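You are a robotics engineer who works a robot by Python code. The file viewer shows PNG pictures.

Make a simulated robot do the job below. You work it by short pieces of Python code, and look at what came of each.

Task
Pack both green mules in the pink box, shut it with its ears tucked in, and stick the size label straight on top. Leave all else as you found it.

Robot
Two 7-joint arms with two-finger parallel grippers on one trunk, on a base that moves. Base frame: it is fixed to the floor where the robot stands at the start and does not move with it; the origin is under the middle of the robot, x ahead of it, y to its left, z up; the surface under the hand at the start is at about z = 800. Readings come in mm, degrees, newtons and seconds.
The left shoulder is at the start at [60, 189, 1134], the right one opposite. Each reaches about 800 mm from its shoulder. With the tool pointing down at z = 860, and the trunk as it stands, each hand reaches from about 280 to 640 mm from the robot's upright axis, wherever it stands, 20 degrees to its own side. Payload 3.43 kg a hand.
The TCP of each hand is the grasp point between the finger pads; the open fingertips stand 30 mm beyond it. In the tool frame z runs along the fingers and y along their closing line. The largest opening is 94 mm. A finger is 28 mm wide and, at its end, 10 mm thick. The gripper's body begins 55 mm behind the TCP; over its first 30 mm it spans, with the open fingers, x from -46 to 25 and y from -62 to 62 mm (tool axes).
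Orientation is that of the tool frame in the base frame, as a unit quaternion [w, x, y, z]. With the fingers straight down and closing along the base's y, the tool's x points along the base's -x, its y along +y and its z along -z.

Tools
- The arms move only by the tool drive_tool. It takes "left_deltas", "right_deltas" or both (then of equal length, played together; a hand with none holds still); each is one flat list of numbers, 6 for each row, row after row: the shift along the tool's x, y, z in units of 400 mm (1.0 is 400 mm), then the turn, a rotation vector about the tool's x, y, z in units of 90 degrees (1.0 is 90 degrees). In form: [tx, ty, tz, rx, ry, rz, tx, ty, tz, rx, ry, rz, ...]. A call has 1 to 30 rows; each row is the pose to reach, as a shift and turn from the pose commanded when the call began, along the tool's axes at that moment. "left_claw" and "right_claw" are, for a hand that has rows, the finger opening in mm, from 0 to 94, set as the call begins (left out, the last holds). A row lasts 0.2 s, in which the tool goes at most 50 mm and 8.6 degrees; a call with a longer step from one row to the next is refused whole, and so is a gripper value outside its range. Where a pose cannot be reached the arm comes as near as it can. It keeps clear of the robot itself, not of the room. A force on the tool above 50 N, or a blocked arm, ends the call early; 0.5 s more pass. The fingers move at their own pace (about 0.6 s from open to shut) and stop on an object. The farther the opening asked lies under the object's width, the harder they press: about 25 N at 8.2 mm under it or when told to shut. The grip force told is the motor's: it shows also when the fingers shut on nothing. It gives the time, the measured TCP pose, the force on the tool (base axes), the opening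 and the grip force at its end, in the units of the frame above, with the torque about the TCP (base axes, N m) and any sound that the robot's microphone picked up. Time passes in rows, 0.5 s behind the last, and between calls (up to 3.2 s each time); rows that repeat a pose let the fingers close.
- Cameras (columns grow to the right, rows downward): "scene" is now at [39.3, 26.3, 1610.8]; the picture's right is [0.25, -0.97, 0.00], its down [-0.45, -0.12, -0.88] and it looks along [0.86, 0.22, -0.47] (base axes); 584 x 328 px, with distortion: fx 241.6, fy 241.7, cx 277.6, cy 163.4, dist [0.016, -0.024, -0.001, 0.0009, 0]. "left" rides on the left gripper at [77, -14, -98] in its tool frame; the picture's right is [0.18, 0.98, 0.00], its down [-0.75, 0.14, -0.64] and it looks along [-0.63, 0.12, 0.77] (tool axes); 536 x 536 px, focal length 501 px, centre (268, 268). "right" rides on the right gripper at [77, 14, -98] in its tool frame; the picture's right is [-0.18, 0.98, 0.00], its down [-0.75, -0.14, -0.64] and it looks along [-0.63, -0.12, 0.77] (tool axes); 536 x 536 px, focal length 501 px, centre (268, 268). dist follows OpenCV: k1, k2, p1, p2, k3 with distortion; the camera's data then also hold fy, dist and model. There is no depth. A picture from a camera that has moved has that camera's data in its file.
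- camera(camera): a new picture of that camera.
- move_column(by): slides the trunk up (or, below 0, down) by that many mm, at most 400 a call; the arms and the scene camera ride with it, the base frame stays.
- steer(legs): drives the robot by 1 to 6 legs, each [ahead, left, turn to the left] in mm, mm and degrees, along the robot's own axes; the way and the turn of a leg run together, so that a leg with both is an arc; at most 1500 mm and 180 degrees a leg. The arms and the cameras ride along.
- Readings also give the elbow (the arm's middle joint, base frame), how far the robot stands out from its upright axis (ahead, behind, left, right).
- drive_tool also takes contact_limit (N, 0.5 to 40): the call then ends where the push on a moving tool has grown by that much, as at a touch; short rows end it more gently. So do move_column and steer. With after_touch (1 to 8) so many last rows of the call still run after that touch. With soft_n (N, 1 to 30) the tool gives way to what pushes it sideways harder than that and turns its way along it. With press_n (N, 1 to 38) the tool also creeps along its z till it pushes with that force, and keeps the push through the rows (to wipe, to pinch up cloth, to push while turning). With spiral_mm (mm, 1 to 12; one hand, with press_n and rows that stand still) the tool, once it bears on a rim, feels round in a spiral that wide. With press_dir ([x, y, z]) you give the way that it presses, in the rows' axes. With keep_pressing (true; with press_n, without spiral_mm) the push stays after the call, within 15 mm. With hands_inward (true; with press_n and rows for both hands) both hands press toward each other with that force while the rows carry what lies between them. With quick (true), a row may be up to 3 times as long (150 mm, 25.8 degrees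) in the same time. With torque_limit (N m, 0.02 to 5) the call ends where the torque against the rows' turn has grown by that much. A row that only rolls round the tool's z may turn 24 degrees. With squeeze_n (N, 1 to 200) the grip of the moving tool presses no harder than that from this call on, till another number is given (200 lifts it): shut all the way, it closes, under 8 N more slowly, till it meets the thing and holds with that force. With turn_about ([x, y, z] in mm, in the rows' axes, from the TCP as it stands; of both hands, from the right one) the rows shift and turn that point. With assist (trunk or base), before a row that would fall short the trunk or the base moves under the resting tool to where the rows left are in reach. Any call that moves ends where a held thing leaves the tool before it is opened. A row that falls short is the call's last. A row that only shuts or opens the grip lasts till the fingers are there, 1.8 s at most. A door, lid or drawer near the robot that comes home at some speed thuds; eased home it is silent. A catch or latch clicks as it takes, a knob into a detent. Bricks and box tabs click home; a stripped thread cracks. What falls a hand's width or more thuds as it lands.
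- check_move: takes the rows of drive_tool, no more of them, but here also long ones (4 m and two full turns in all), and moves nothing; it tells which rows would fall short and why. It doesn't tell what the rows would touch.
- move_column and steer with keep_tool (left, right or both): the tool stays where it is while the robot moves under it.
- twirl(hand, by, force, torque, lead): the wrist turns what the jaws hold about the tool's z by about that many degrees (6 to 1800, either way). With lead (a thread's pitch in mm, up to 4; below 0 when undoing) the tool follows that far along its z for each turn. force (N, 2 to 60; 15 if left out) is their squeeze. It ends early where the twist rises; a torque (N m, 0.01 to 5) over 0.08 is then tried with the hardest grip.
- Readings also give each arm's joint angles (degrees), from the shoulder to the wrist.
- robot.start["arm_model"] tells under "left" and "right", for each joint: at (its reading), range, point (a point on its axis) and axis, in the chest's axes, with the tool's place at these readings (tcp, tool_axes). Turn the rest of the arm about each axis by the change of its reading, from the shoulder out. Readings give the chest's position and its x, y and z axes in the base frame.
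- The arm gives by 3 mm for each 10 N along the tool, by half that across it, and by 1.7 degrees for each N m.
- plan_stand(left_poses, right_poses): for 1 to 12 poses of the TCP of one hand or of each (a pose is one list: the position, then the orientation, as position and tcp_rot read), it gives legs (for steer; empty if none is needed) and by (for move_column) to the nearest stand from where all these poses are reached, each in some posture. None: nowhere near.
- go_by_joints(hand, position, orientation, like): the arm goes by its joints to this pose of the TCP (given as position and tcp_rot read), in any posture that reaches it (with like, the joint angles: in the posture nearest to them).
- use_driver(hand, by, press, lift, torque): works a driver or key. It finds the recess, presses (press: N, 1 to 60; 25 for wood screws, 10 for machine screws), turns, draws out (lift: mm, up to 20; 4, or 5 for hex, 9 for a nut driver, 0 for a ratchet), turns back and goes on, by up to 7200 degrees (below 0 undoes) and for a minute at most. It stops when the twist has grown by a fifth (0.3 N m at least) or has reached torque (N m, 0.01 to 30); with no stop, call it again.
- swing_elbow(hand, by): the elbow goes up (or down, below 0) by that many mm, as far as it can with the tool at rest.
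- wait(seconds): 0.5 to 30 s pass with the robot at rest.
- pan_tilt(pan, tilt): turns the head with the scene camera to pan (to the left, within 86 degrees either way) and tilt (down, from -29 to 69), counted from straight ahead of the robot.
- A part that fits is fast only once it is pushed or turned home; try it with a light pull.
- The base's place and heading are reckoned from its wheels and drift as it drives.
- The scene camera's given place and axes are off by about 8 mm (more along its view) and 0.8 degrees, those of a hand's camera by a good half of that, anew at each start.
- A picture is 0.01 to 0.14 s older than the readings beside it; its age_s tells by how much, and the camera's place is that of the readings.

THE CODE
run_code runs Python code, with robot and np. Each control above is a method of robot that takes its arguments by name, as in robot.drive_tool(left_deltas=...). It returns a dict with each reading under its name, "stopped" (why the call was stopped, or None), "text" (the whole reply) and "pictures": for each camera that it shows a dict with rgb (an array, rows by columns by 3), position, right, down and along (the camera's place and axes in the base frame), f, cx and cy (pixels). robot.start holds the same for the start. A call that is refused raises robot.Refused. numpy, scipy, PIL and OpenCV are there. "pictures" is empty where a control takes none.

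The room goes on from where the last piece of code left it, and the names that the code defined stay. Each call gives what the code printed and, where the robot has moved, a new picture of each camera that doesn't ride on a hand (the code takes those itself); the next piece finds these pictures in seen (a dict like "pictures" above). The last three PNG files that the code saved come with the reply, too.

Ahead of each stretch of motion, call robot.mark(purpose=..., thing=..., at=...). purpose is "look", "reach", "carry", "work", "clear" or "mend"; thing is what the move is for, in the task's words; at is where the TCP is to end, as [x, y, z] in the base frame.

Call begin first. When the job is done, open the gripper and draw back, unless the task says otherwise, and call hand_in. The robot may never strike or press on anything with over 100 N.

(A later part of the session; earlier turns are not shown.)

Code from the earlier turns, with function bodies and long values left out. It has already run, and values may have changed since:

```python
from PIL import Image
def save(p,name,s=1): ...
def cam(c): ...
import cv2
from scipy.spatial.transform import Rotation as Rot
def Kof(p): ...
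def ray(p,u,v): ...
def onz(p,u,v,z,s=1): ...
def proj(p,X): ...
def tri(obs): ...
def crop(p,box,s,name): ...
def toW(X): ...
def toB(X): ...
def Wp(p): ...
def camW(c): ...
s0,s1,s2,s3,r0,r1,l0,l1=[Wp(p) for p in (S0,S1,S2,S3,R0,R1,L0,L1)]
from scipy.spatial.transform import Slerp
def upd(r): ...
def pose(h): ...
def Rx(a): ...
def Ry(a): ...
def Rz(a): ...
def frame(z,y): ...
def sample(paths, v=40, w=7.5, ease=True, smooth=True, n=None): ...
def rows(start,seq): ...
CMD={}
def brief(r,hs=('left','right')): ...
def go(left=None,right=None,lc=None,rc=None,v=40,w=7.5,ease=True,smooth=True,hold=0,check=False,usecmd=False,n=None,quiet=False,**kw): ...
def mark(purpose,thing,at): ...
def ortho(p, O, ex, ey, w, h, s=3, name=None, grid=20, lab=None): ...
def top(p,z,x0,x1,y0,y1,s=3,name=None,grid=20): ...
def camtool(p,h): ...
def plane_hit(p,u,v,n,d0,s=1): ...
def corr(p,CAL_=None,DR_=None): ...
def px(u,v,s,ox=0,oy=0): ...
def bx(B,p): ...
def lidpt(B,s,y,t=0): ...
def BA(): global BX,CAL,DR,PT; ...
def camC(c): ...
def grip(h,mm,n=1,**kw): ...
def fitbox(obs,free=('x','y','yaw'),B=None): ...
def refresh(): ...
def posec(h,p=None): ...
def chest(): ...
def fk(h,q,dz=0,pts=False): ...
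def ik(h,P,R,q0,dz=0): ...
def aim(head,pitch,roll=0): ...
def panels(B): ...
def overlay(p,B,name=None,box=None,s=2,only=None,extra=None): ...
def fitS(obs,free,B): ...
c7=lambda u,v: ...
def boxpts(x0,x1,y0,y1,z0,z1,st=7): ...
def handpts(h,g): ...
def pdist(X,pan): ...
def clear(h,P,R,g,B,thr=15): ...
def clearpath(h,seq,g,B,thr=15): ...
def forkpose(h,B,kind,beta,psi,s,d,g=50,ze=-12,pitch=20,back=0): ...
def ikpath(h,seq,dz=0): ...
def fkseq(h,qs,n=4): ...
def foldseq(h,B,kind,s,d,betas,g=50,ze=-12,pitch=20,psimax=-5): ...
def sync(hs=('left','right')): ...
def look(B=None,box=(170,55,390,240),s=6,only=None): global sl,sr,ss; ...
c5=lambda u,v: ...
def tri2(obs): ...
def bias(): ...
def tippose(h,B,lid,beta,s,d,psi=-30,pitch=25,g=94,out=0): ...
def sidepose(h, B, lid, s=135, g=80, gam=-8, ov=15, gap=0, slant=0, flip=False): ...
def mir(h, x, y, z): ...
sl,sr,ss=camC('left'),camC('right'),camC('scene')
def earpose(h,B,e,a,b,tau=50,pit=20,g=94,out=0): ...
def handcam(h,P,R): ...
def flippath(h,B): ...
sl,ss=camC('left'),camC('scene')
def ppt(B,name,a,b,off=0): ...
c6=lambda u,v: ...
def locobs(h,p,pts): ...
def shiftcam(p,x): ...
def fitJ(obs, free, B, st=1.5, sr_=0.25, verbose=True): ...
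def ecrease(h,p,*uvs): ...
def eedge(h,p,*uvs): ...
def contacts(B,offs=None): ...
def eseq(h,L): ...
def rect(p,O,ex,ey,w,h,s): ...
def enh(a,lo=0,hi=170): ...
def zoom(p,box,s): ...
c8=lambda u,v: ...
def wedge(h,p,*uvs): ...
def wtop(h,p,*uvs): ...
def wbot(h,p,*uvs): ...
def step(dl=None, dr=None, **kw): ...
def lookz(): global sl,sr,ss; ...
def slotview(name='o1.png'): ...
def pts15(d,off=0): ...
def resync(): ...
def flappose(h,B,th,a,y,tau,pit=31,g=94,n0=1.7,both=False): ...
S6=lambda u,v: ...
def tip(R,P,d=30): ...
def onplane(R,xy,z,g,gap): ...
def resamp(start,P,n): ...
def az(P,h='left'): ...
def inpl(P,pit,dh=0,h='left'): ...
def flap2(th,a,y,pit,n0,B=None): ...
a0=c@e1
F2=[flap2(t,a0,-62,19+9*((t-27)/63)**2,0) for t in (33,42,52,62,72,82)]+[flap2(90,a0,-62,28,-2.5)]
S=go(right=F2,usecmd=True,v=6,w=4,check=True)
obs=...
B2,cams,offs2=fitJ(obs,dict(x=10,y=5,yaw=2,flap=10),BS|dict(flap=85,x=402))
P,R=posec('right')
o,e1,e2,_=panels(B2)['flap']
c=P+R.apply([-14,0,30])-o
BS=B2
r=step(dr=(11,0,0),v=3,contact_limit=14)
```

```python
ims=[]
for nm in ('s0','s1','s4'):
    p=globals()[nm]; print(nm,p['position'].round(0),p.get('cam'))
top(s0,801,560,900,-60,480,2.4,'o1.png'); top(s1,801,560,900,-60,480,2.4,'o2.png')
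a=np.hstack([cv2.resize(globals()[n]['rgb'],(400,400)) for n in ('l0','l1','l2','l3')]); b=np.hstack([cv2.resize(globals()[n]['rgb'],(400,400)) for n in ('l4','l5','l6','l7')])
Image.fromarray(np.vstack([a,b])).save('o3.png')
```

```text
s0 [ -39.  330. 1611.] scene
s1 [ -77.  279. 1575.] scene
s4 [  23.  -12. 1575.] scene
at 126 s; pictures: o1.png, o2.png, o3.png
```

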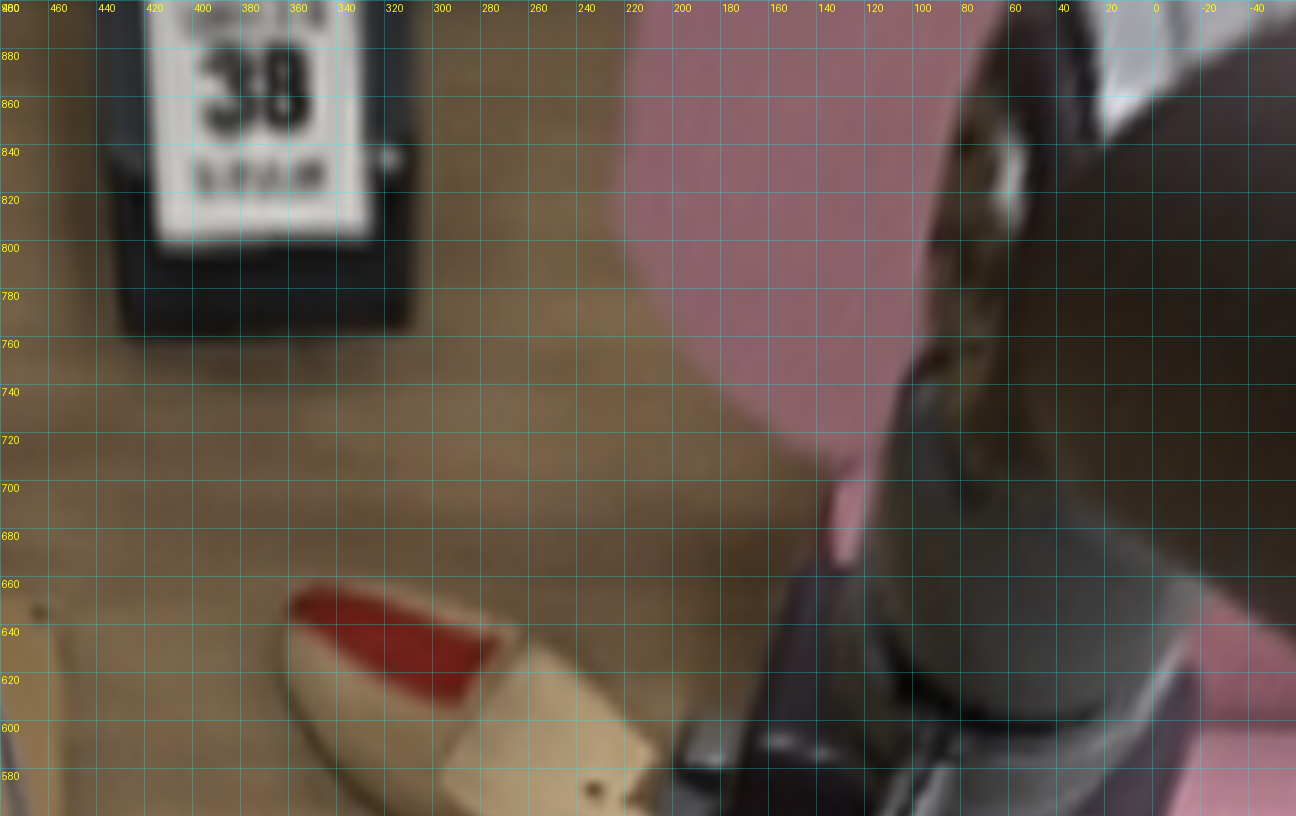

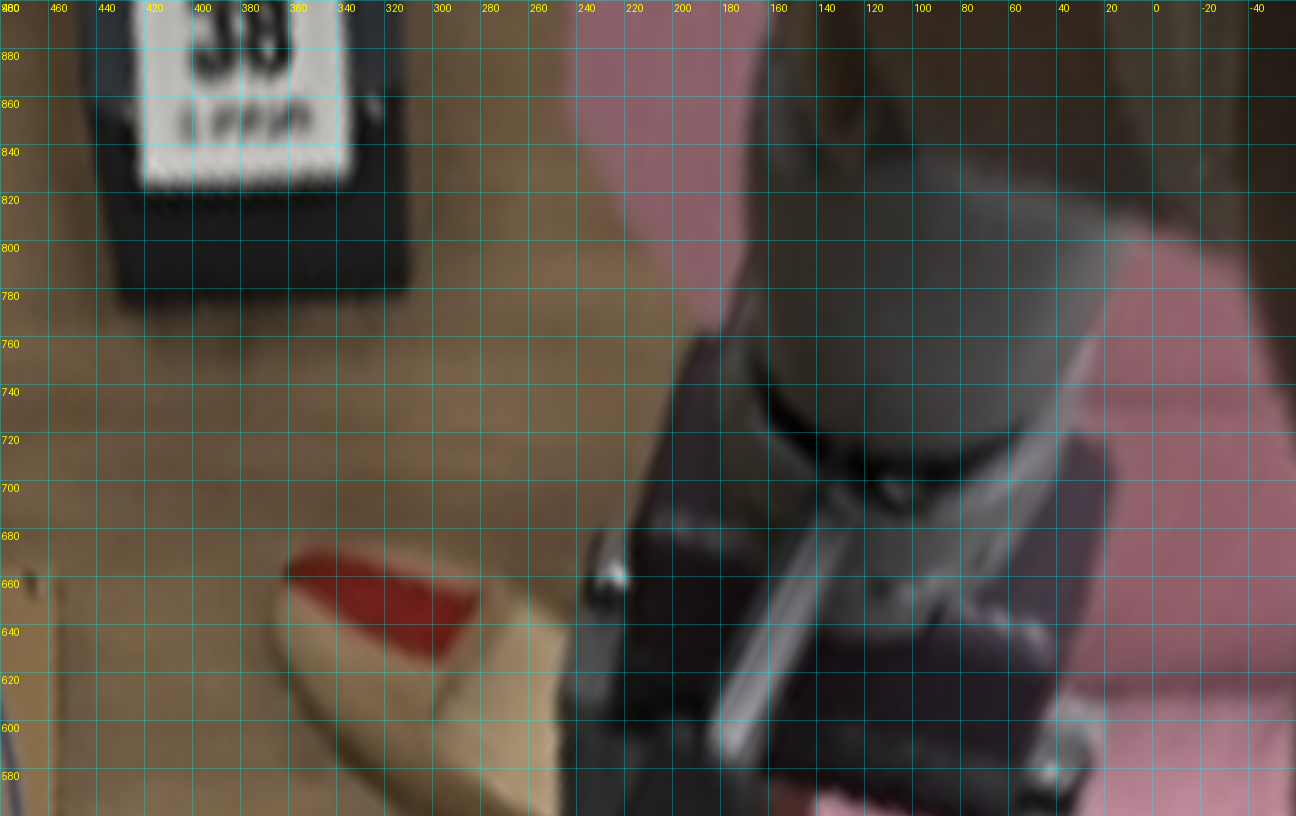

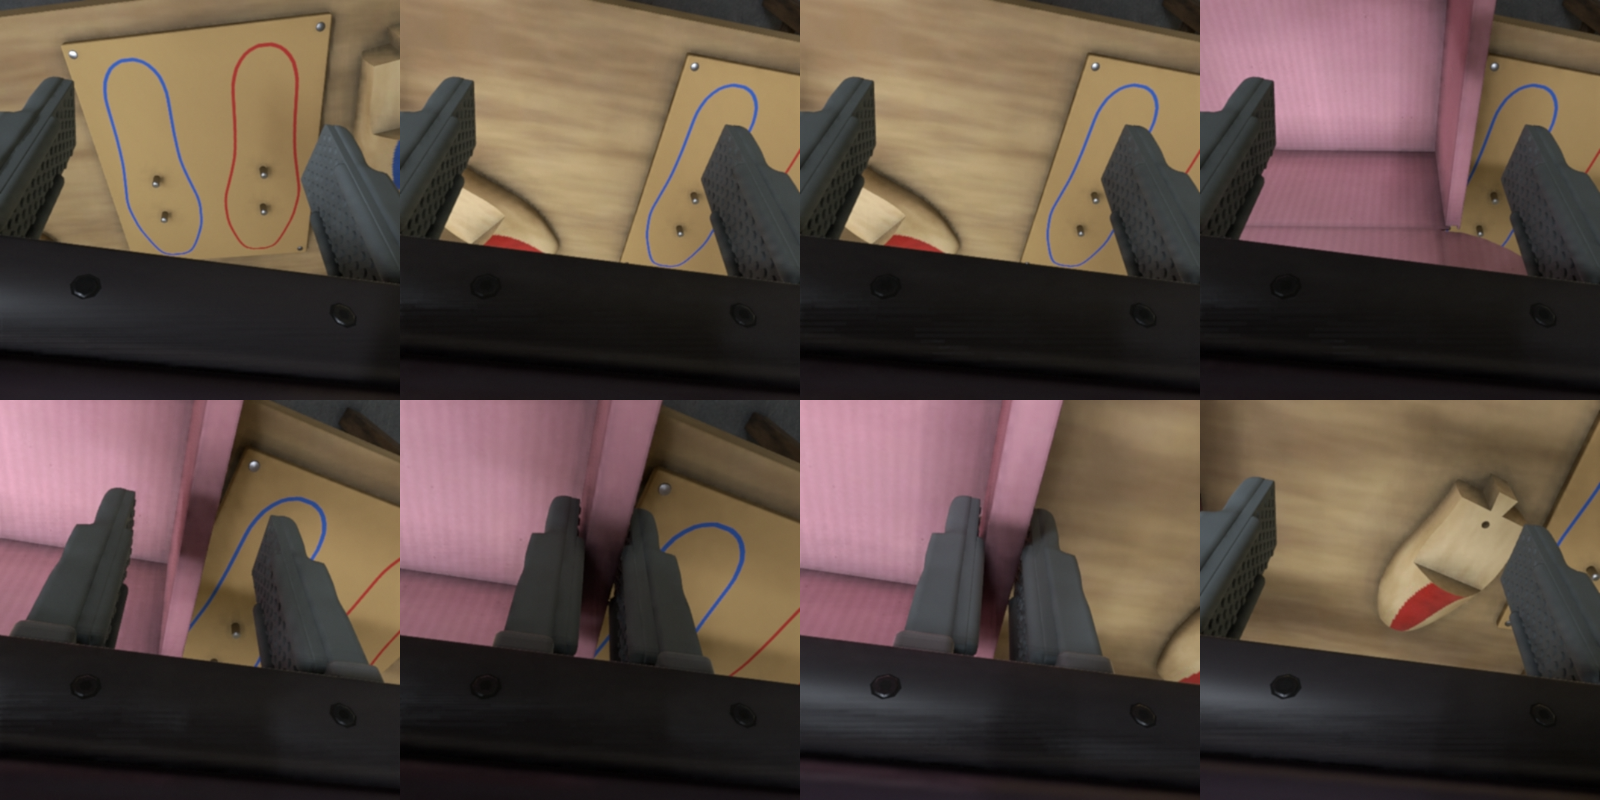

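```python
sl1=sl
mark('work','lid of the pink box',pose('left')[0])
d=pose('left')[1].inv().apply([0,0,-1.])
r=upd(robot.drive_tool(left_deltas=[0.]*6*3,press_n=33,press_dir=[float(x) for x in d],keep_pressing=True)); brief(r)
P,R=CMD['right']
F3=[(P+[-6,0,-4],R),(P+[-6,0,-14],R),(P+[2,0,-15],R),(P+[12,0,-15],R)]
mark('work','front flap of the pink box',F3[-1][0])
r=go(right=F3,usecmd=True,v=4,contact_limit=18); brief(r)
look(BS|dict(flap=90,x=409),only=('lid','flap','out','back'))
print(posec('right')[0])
```

```text
t 126.7 stopped: None
left p [539.2 -33.5 949.2] z [ 0.66 -0.29 -0.69] y [0.41 0.91 0.  ] F [-1.   0.5 32. ] T [-0.39 -0.21  0.01] open 93.8 grip 0.0 q [-25.4, 22.2, 48.5, 80.2, 3.6, -17.4, -2.5]
right p [374.3 -60.5 858.1] z [ 0.46  0.01 -0.89] y [-0.02  1.   -0.01] F [-6.4  0.1  0.7] T [0.08 0.09 0.22] open 93.8 grip 0.0 q [-29.2, 19.5, 51.6, 107.6, 29.6, -26.0, -2.1]
  >> left joints allow a turn about the tool's z of: [170.0, -330.0]
t 129.4 stopped: None
right p [382.6 -62.5 843. ] z [ 0.45  0.   -0.89] y [-0.02  1.   -0.01] F [-13.8  -0.3   2. ] T [0.04 0.27 0.21] open 93.8 grip 0.0 q [-27.8, 22.9, 51.9, 104.0, 28.1, -25.6, -2.0]
  >> right joints allow a turn about the tool's z of: [220.0, -170.0]
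t 129.4 stopped: None
left p [538.  -33.8 947.6] z [ 0.67 -0.3  -0.68] y [0.41 0.91 0.  ] F [ 0.5 -0.6 32.1] T [-0.45 -0.22 -0.04] open 93.8 grip 0.0 q [-25.4, 22.3, 48.6, 80.1, 3.5, -17.7, -2.4]
right p [382.6 -62.5 843. ] z [ 0.45  0.   -0.89] y [-0.02  1.   -0.01] F [-13.8  -0.3   2. ] T [0.04 0.27 0.21] open 93.8 grip 0.0 q [-27.8, 22.9, 51.9, 104.0, 28.1, -25.6, -2.0]
  >> right joints allow a turn about the tool's z of: [220.0, -170.0]
[381.21 -62.1  844.8 ]
at 129 s; pictures: scene, left.png, right.png, c1.png
```

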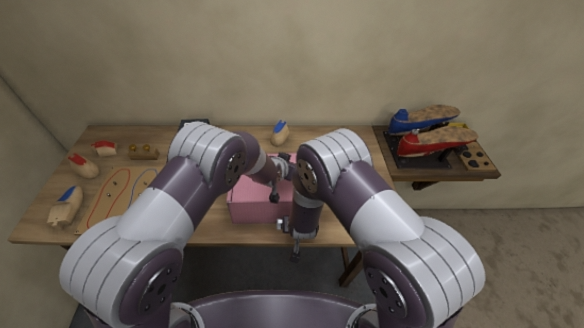

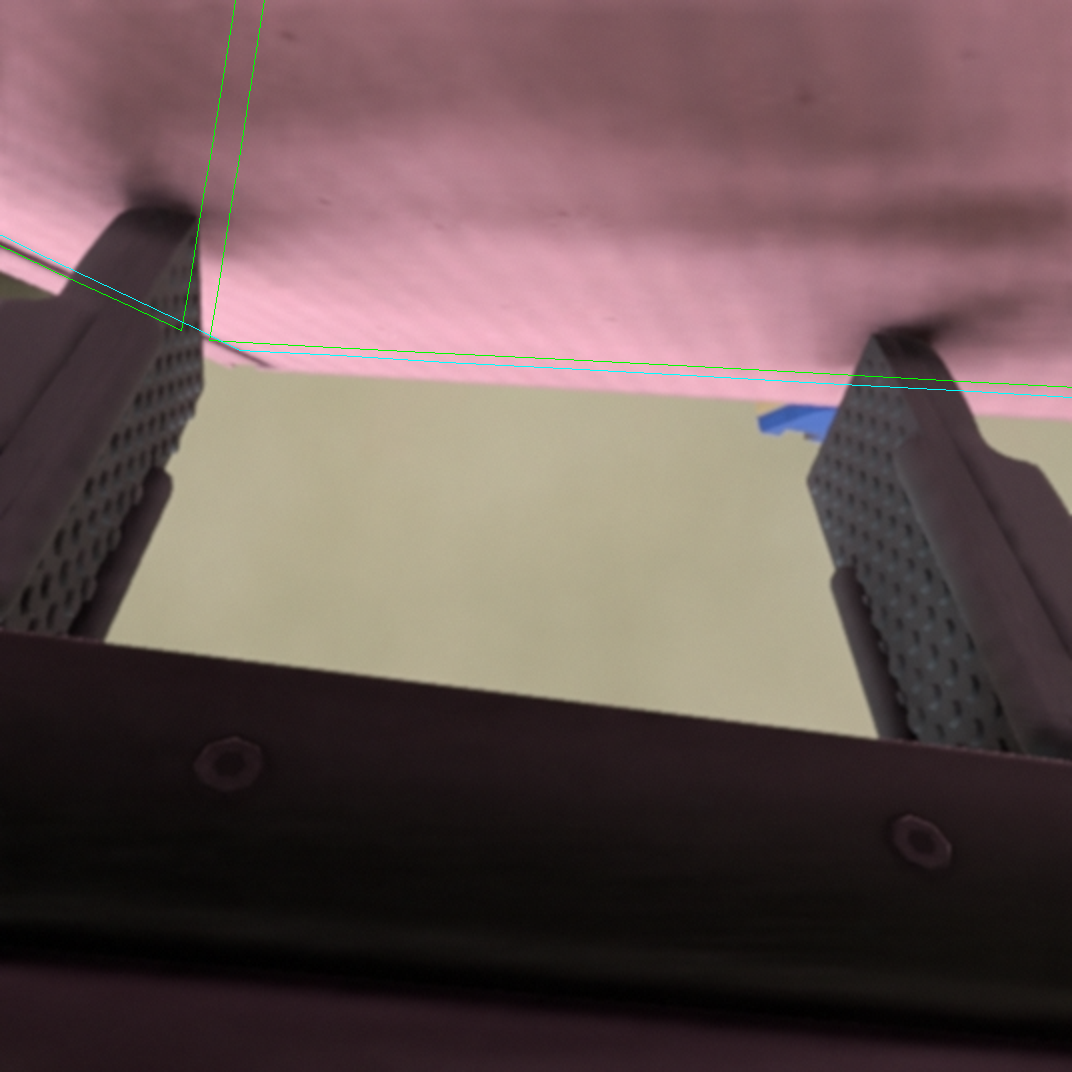

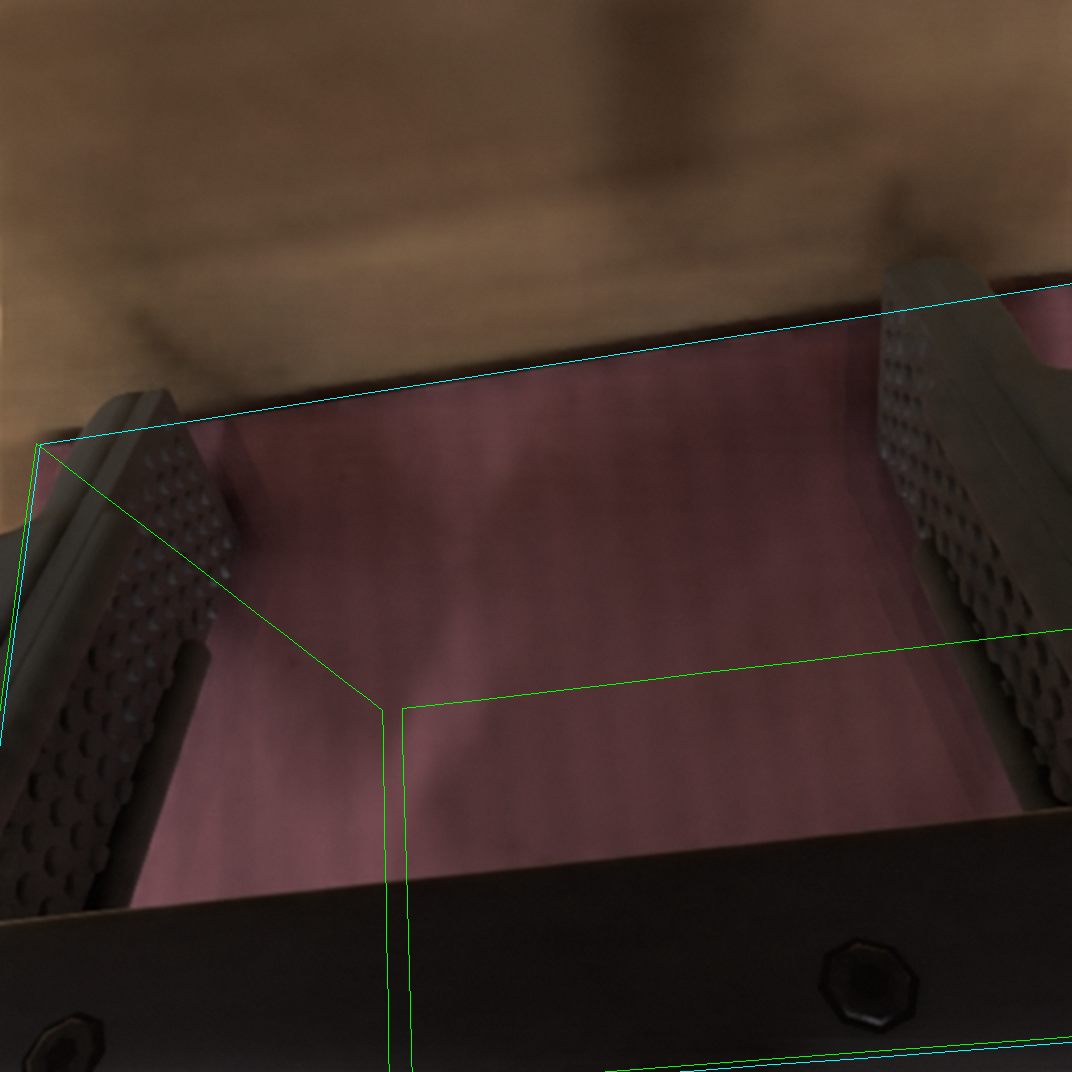

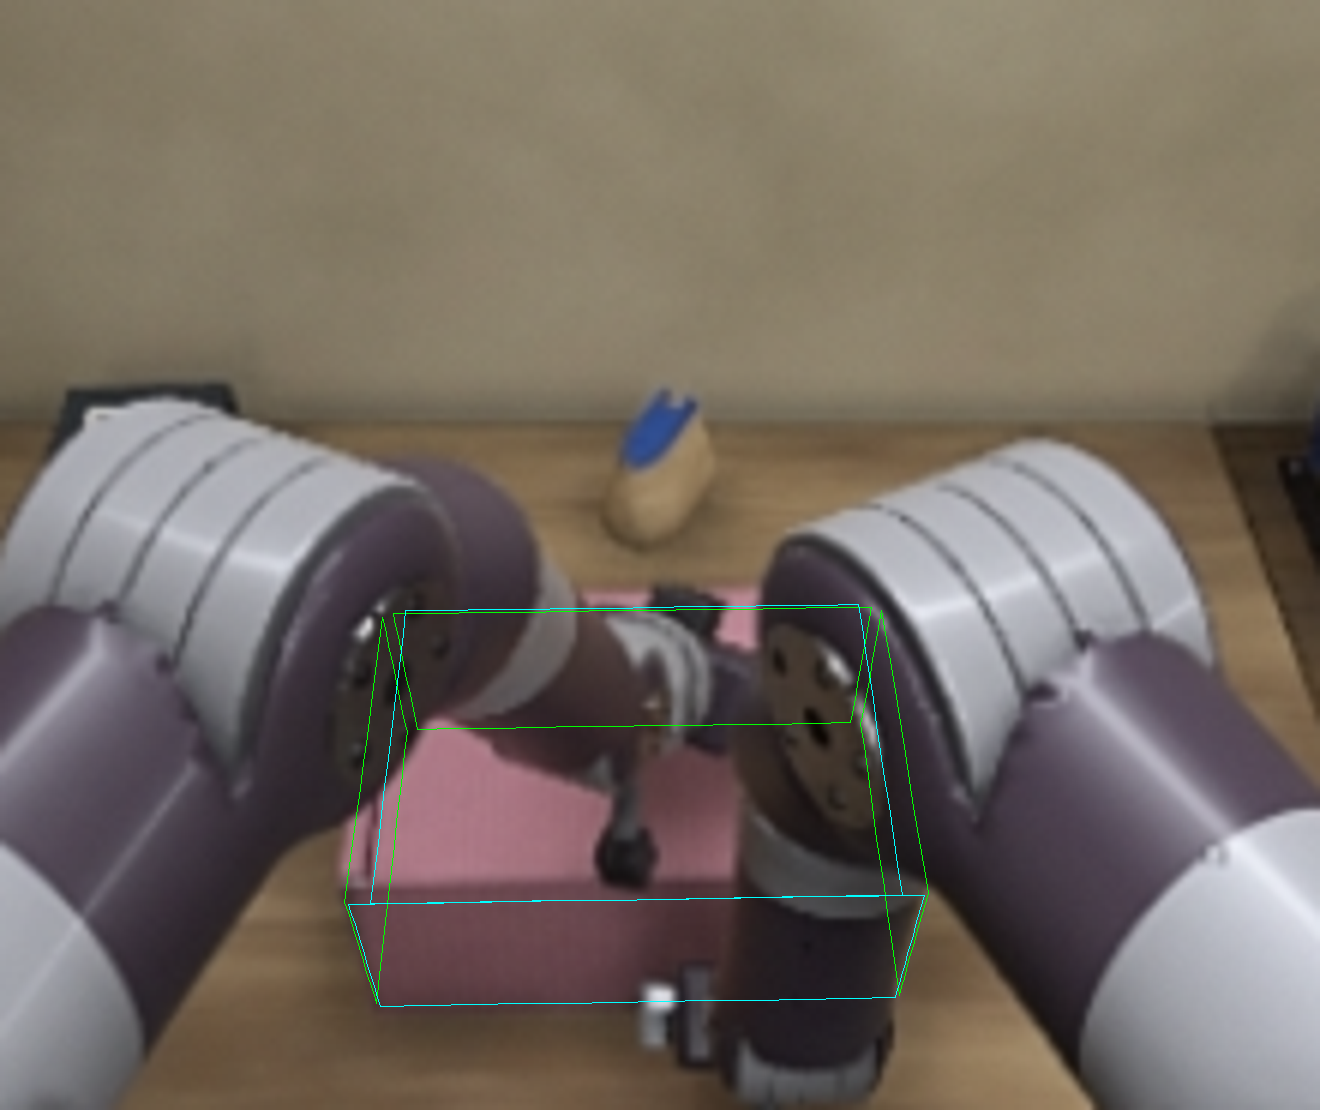

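```python
def avg(c,n=6):
    ps=[camC(c) for _ in range(n)]; p=dict(ps[0]); p['rgb']=np.mean([q['rgb'].astype(float) for q in ps],0).round().astype(np.uint8)
    p['position']=np.mean([q['position'] for q in ps],0); print(c,np.std([q['position'] for q in ps],0).round(2)); return p
sra=avg('right'); ssa=avg('scene',10)
Image.fromarray(zoom(sra,(0,180,160,300),8)).save('c2.png')
crop(ssa,(218,186,268,232),22,'c1.png')
B3=BS|dict(x=419.5,flap=84.5,y=5,yaw=1.5)
overlay(ssa,B3,'c3.png',(215,145,335,235),10,only=('lid','flap','out','top'))
```

```text
right [0. 0. 0.]
scene [0. 0. 0.]
at 129 s; pictures: c2.png, c1.png, c3.png
```

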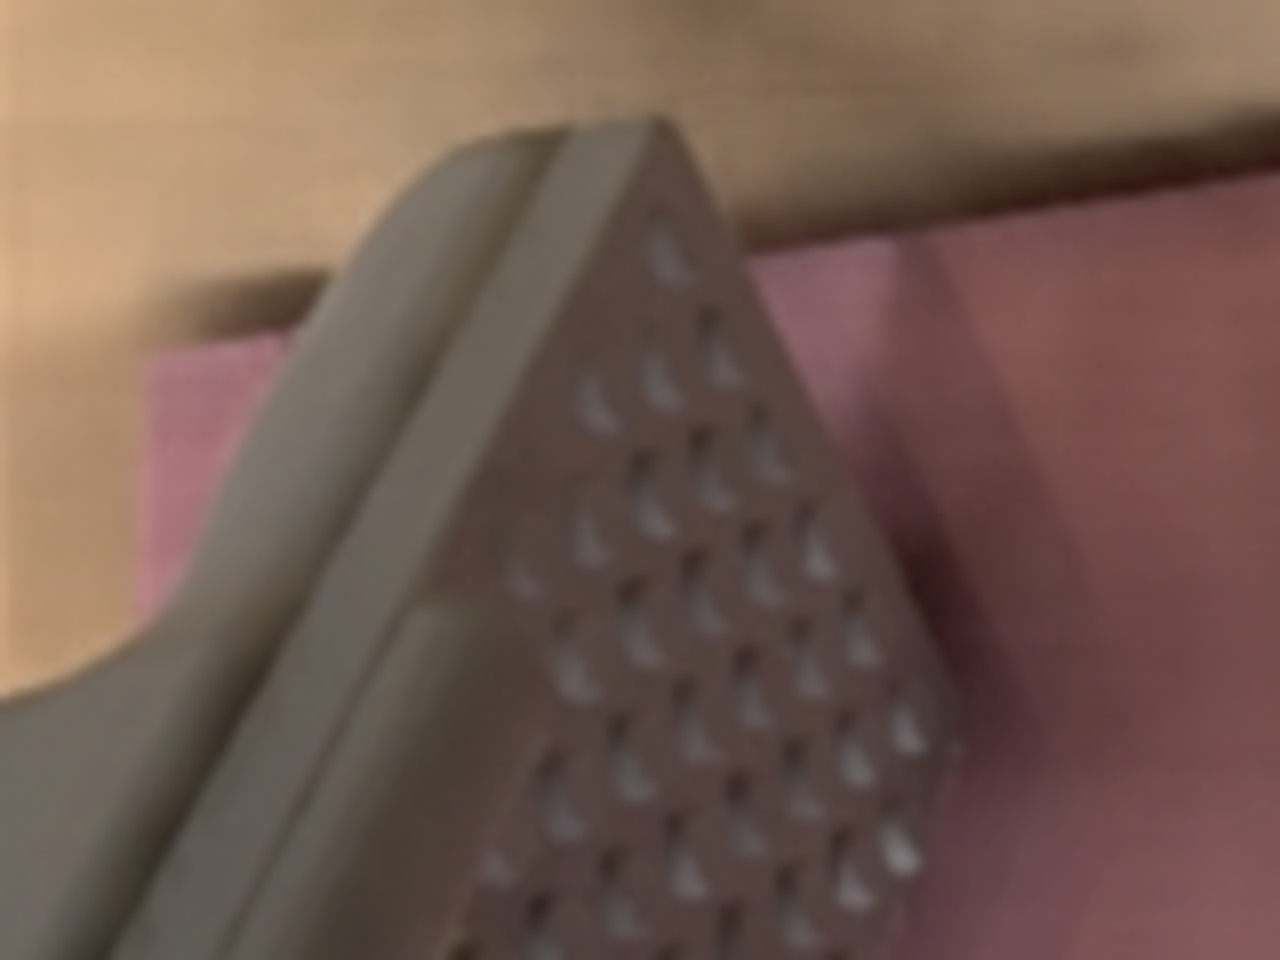

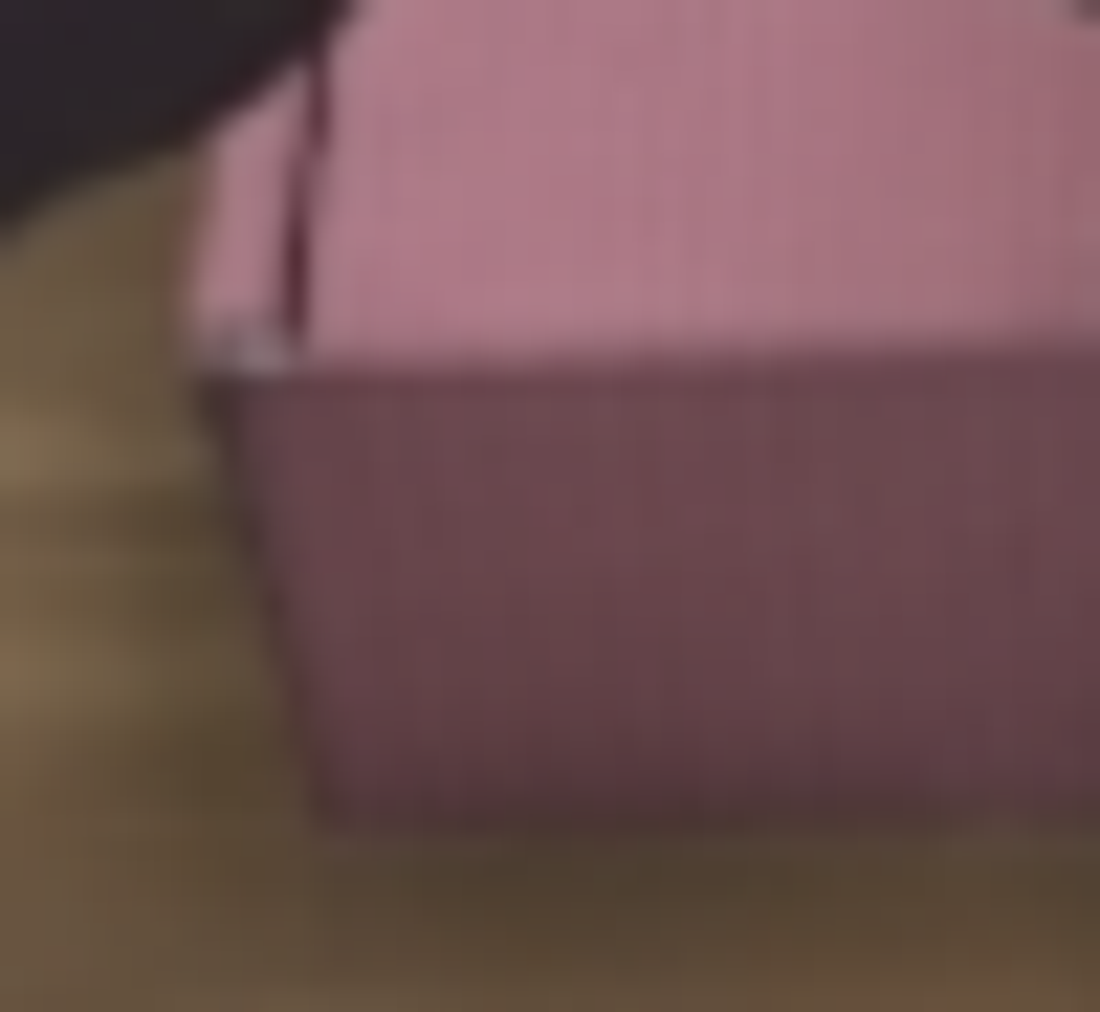

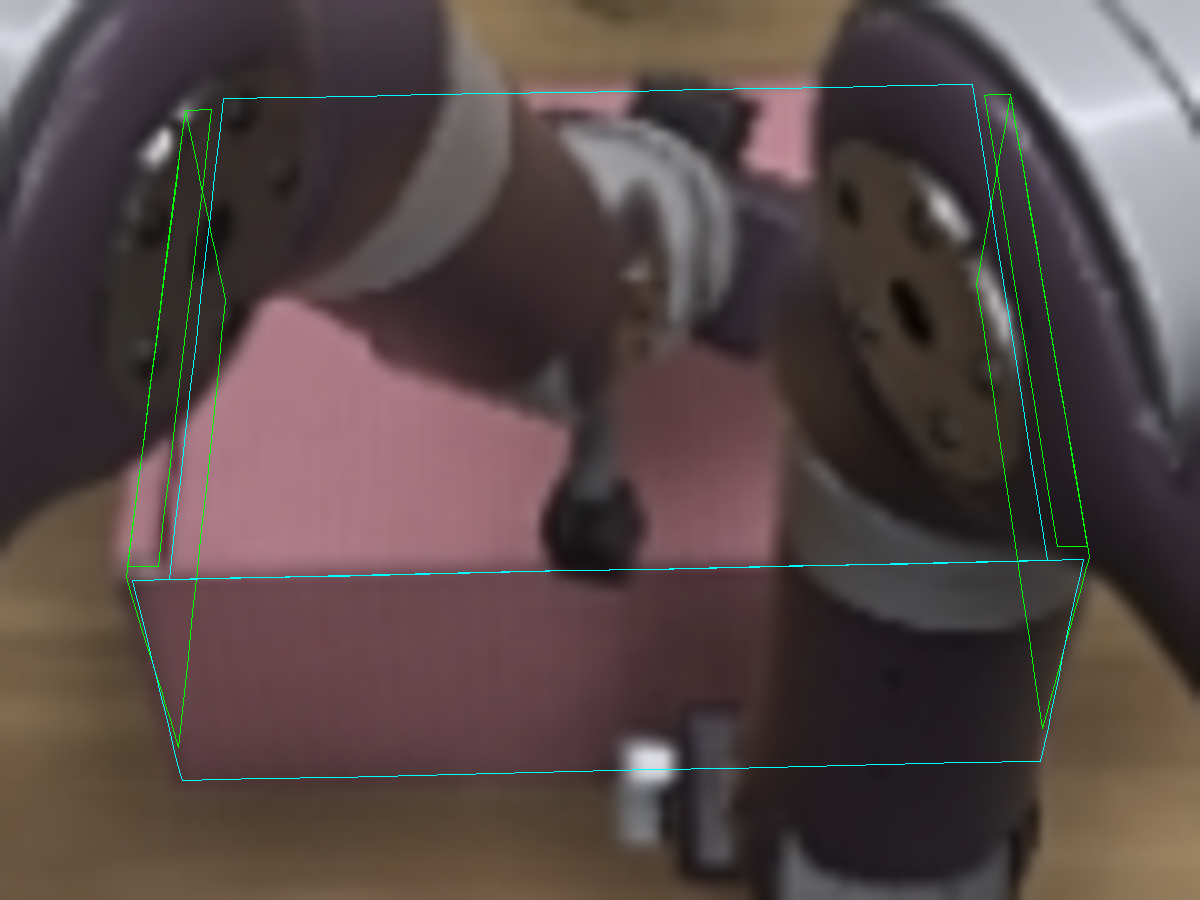

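```python
for fl in (90,86,84,82,80):
    b=BS|dict(x=422,flap=fl,y=5,yaw=1.5); u=proj(sra,[ppt(b,'flap',114,-147.2,1.5),ppt(b,'flap',100,-147.2,1.5)]); print(fl,u[0].round(1),((u[1]-u[0])[0]/(u[1]-u[0])[1]).round(3))
print(147/8,180+352/8)
BS=BS|dict(x=422.,flap=83.,y=5.,yaw=1.5)
def hook(B,y,phi,zc,n):
    R=aim(B['yaw'],phi); E=bx(B,[199,y,117.6]); return E+R.apply([-n,0,0])-R.apply([14,0,zc]),R
P0,R0=posec('left'); print(P0)
for phi in (50,54):
    Ph,Rh=hook(BS,-62,phi,15,14); sl_=Slerp([0,1],Rot.concatenate([R0,Rh]))
    LP=[(P0+[4,0,22],R0),(0.5*(P0+Ph)+[0,0,26],sl_(.55)),(Ph+[-8,0,20],Rh),(Ph+[0,0,4],Rh)]
    CMD['left']=(P0,R0)
    S=go(left=LP,usecmd=True,v=22,w=5,check=True); print(clearpath('left',S['left'],94,BS,25)); print([q for q,e in ikpath('left',S['left'])][1::2],Ph)
```

```text
90 [ 43.4 238.6] -0.112
86 [ 29.7 229.2] -0.075
84 [ 22.3 224.7] -0.057
82 [ 14.6 220.5] -0.037
80 [  6.5 216.4] -0.018
18.375 224.0
[540.24 -34.24 948.96]
9 rows; every row is in reach
{'f+/lid': (12.1, 0), 'f-/lid': (12.0, 0), 'cam/lid': (23.9, 0), 'cam/flap': (23.9, 0), 'f+/back': (19.0, 8), 'f-/back': (19.0, 8)}
[array([-25.,  21.,  47.,  80.,   6., -14.,  -4.]), array([-27.,  36.,  23.,  87.,  45., -13., -34.]), array([-28.,  52.,  -0.,  88.,  93., -15., -75.]), array([-29.,  61.,  -5.,  78., 118., -21., -95.])] [634.36 -51.46 947.54]
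9 rows; every row is in reach
{'f+/lid': (12.5, 0), 'f-/lid': (12.4, 0), 'cam/lid': (24.4, 0), 'cam/flap': (24.4, 0), 'f+/back': (18.7, 8), 'f-/back': (18.7, 8)}
[array([-25.,  21.,  46.,  80.,   7., -13.,  -5.]), array([-27.,  39.,  18.,  89.,  49., -11., -39.]), array([-28.,  55.,  -5.,  88., 112., -15., -94.]), array([ -28.,   64.,   -9.,   76.,  134.,  -24., -112.])] [636.39 -51.41 946.64]
at 129 s; pictures: scene
```

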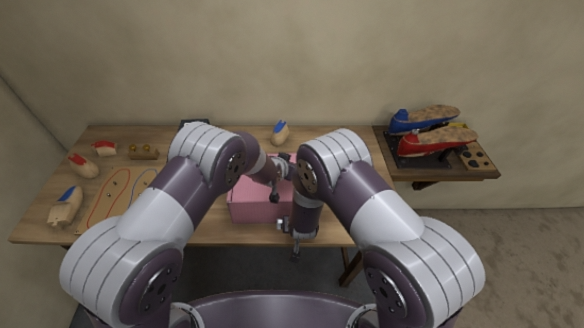

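```python
phi=50
Ph,Rh=hook(BS,-60,phi,15,14); sl_=Slerp([0,1],Rot.concatenate([R0,Rh]))
LP=[(P0+[4,0,26],R0),(0.5*(P0+Ph)+[0,0,30],sl_(.55)),(Ph+[-6,0,24],Rh),(Ph+[2,0,9],Rh)]
Pr,Rr=CMD['right']; RP=[(Pr+[-9,0,0],Rr)]*4
mark('reach','back edge of the pink box',Ph)
r=go(left=LP,right=RP,usecmd=True,v=20,w=5)
print('left P-cmd',posec('left')[0]-CMD['left'][0],'right',posec('right')[0]-CMD['right'][0])
look(BS,only=('lid','flap','out','back'))
```

```text
t 131.7 stopped: None
left p [635.6 -49.1 934.1] z [ 0.61  0.03 -0.79] y [-0.02  1.    0.02] F [-0.3  0.9 -0.5] T [ 0.02  0.02 -0.01] open 93.8 grip 0.0 q [-28.6, 65.6, -9.2, 78.9, 119.3, -21.8, -97.1]
right p [382.3 -61.2 844.6] z [ 0.46  0.01 -0.89] y [-0.02  1.   -0.  ] F [ 0.5 -0.2 -0.6] T [-0.03  0.03 -0.01] open 93.8 grip 0.0 q [-28.9, 22.2, 52.6, 104.8, 28.6, -27.3, -0.9]
  >> left joints allow a turn about the tool's z of: [70.0, -290.0]
  >> right joints allow a turn about the tool's z of: [210.0, -170.0]
left P-cmd [  1.5    2.41 -22.08] right [ 0.12 -0.58 -1.36]
at 132 s; pictures: scene, left.png, right.png, c1.png
```

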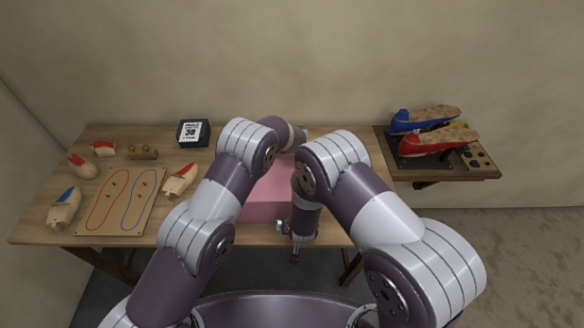

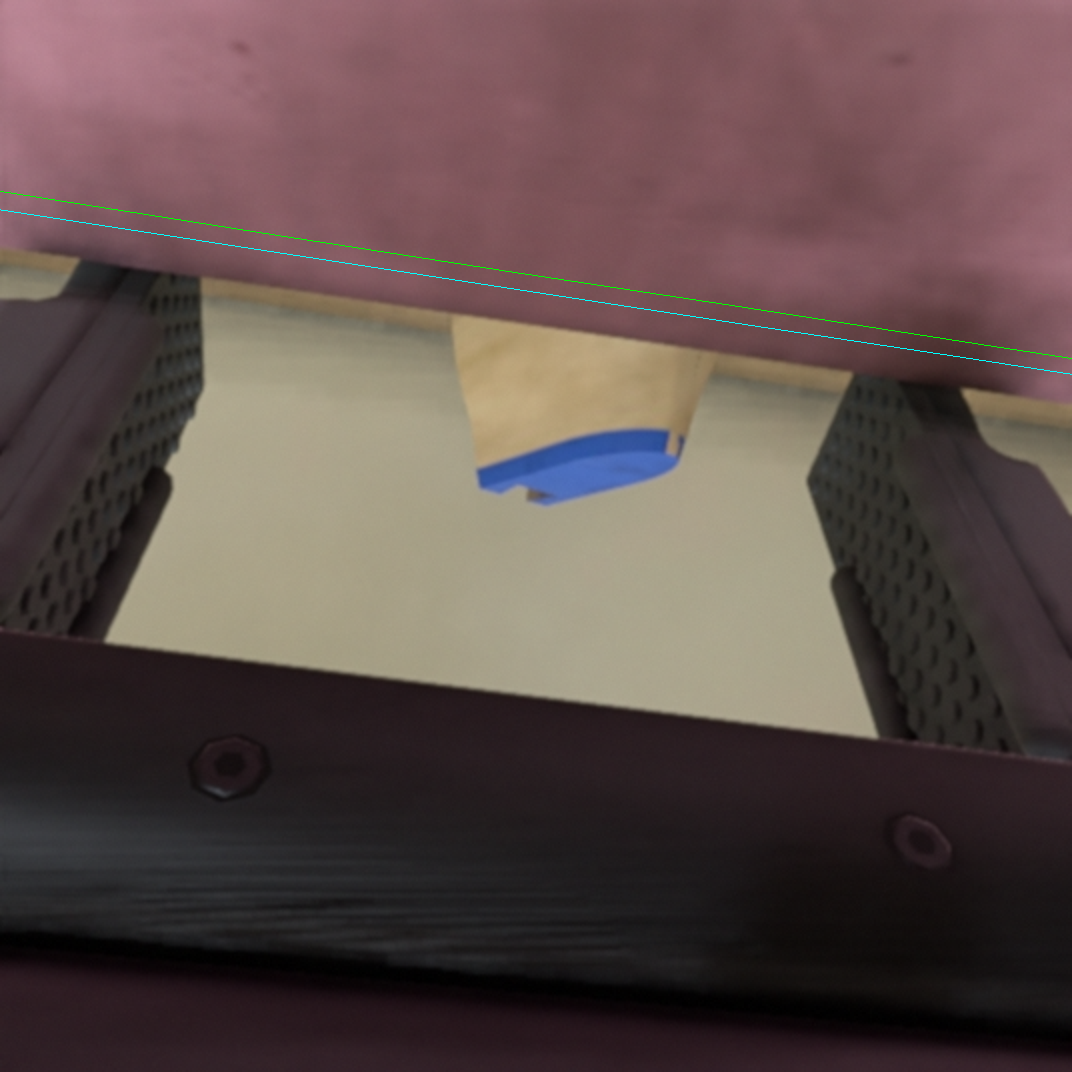

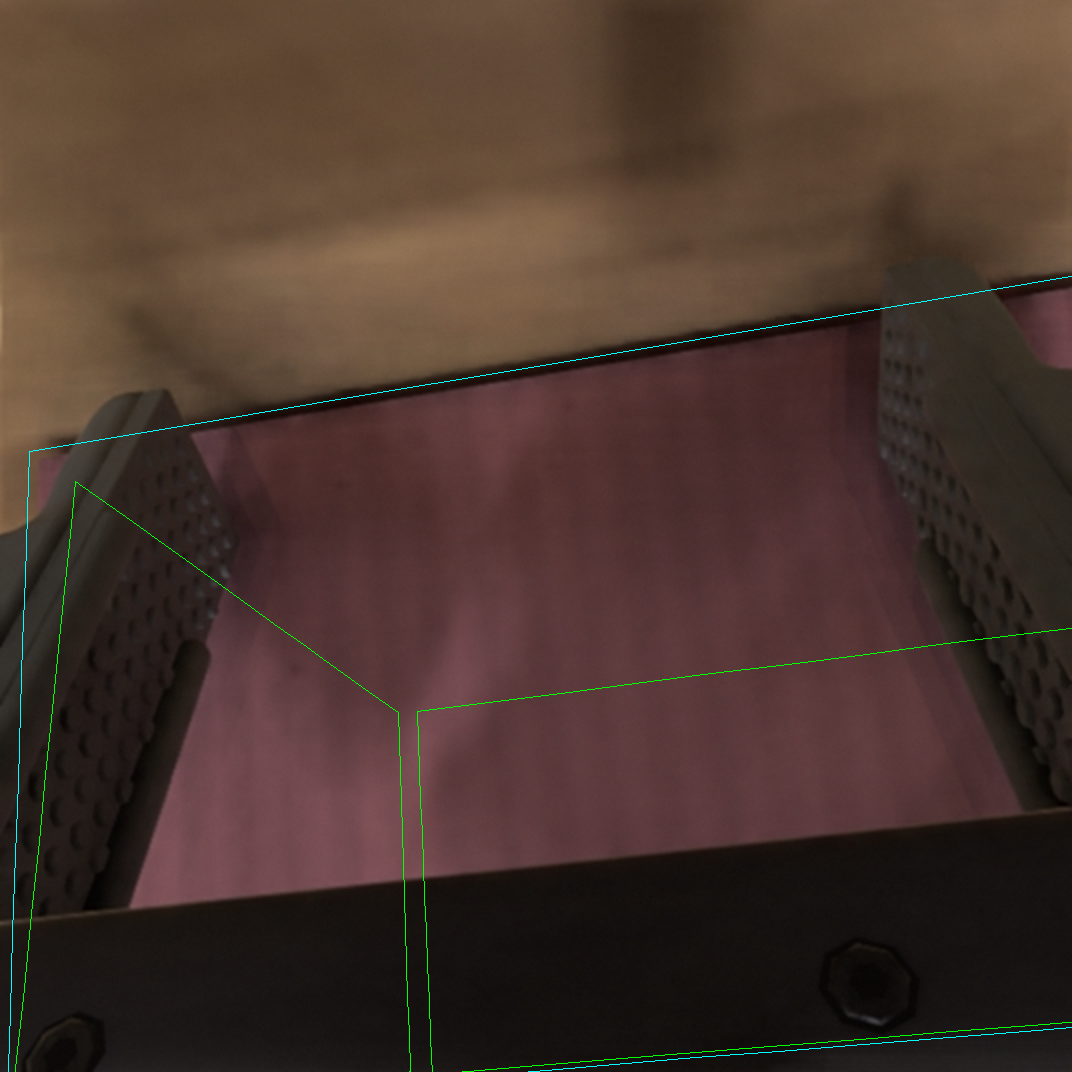

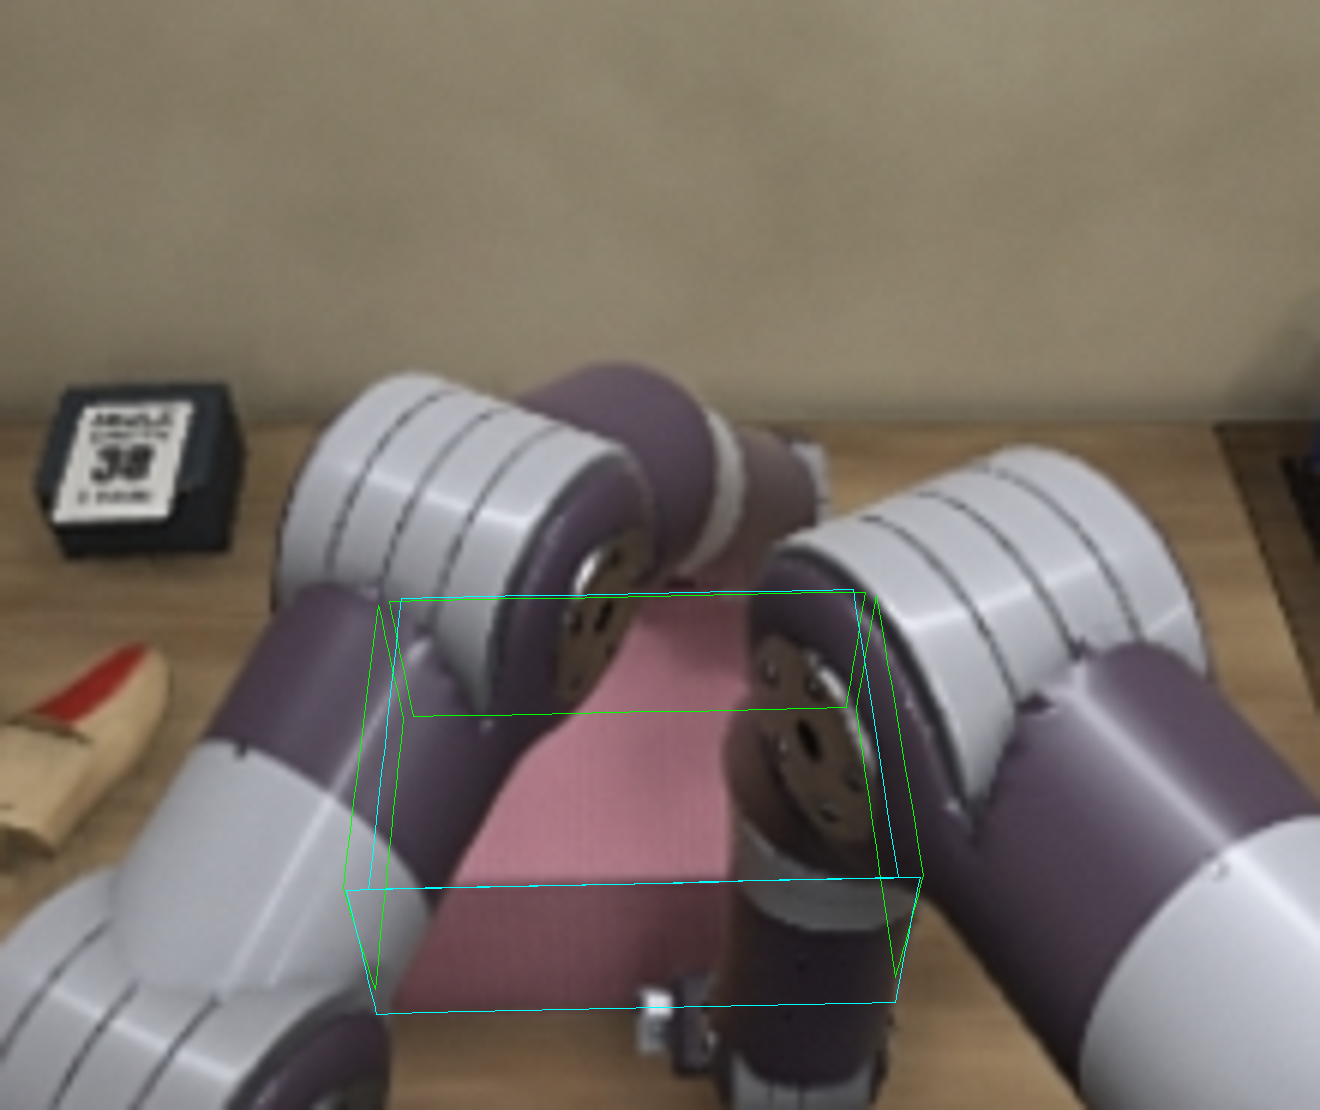

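```python
sync(('left',))
mark('work','front flap of the pink box',CMD['left'][0]+[-32,0,0])
r=step(dl=(-32,0,0),v=3,contact_limit=30); brief(r)
print(posec('left')[0],posec('right')[0])
look(BS|dict(flap=90,x=411),only=('lid','flap','out','back'))
```

```text
t 134.6 stopped: None
left p [608.1 -48.2 937.2] z [ 0.63  0.03 -0.78] y [-0.03  1.    0.02] F [12.8  1.4  4.4] T [-0.1  -0.26  0.11] open 94.1 grip 0.0 q [-30.5, 59.8, -5.5, 86.2, 104.2, -21.1, -79.6]
  >> left joints allow a turn about the tool's z of: [90.0, -290.0]
t 134.6 stopped: None
left p [608.1 -48.2 937.2] z [ 0.63  0.03 -0.78] y [-0.03  1.    0.02] F [12.8  1.4  4.4] T [-0.1  -0.26  0.11] open 94.1 grip 0.0 q [-30.5, 59.8, -5.5, 86.2, 104.2, -21.1, -79.6]
right p [378.4 -62.1 843. ] z [ 0.45  0.   -0.89] y [-0.02  1.   -0.  ] F [-11.    0.1   0. ] T [-0.02  0.22 -0.09] open 93.8 grip 0.1 q [-29.0, 22.1, 52.5, 105.2, 28.9, -26.7, -0.9]
  >> left joints allow a turn about the tool's z of: [90.0, -290.0]
[608.89 -48.43 938.22] [377.42 -61.82 841.52]
at 135 s; pictures: scene, left.png, right.png, c1.png
```

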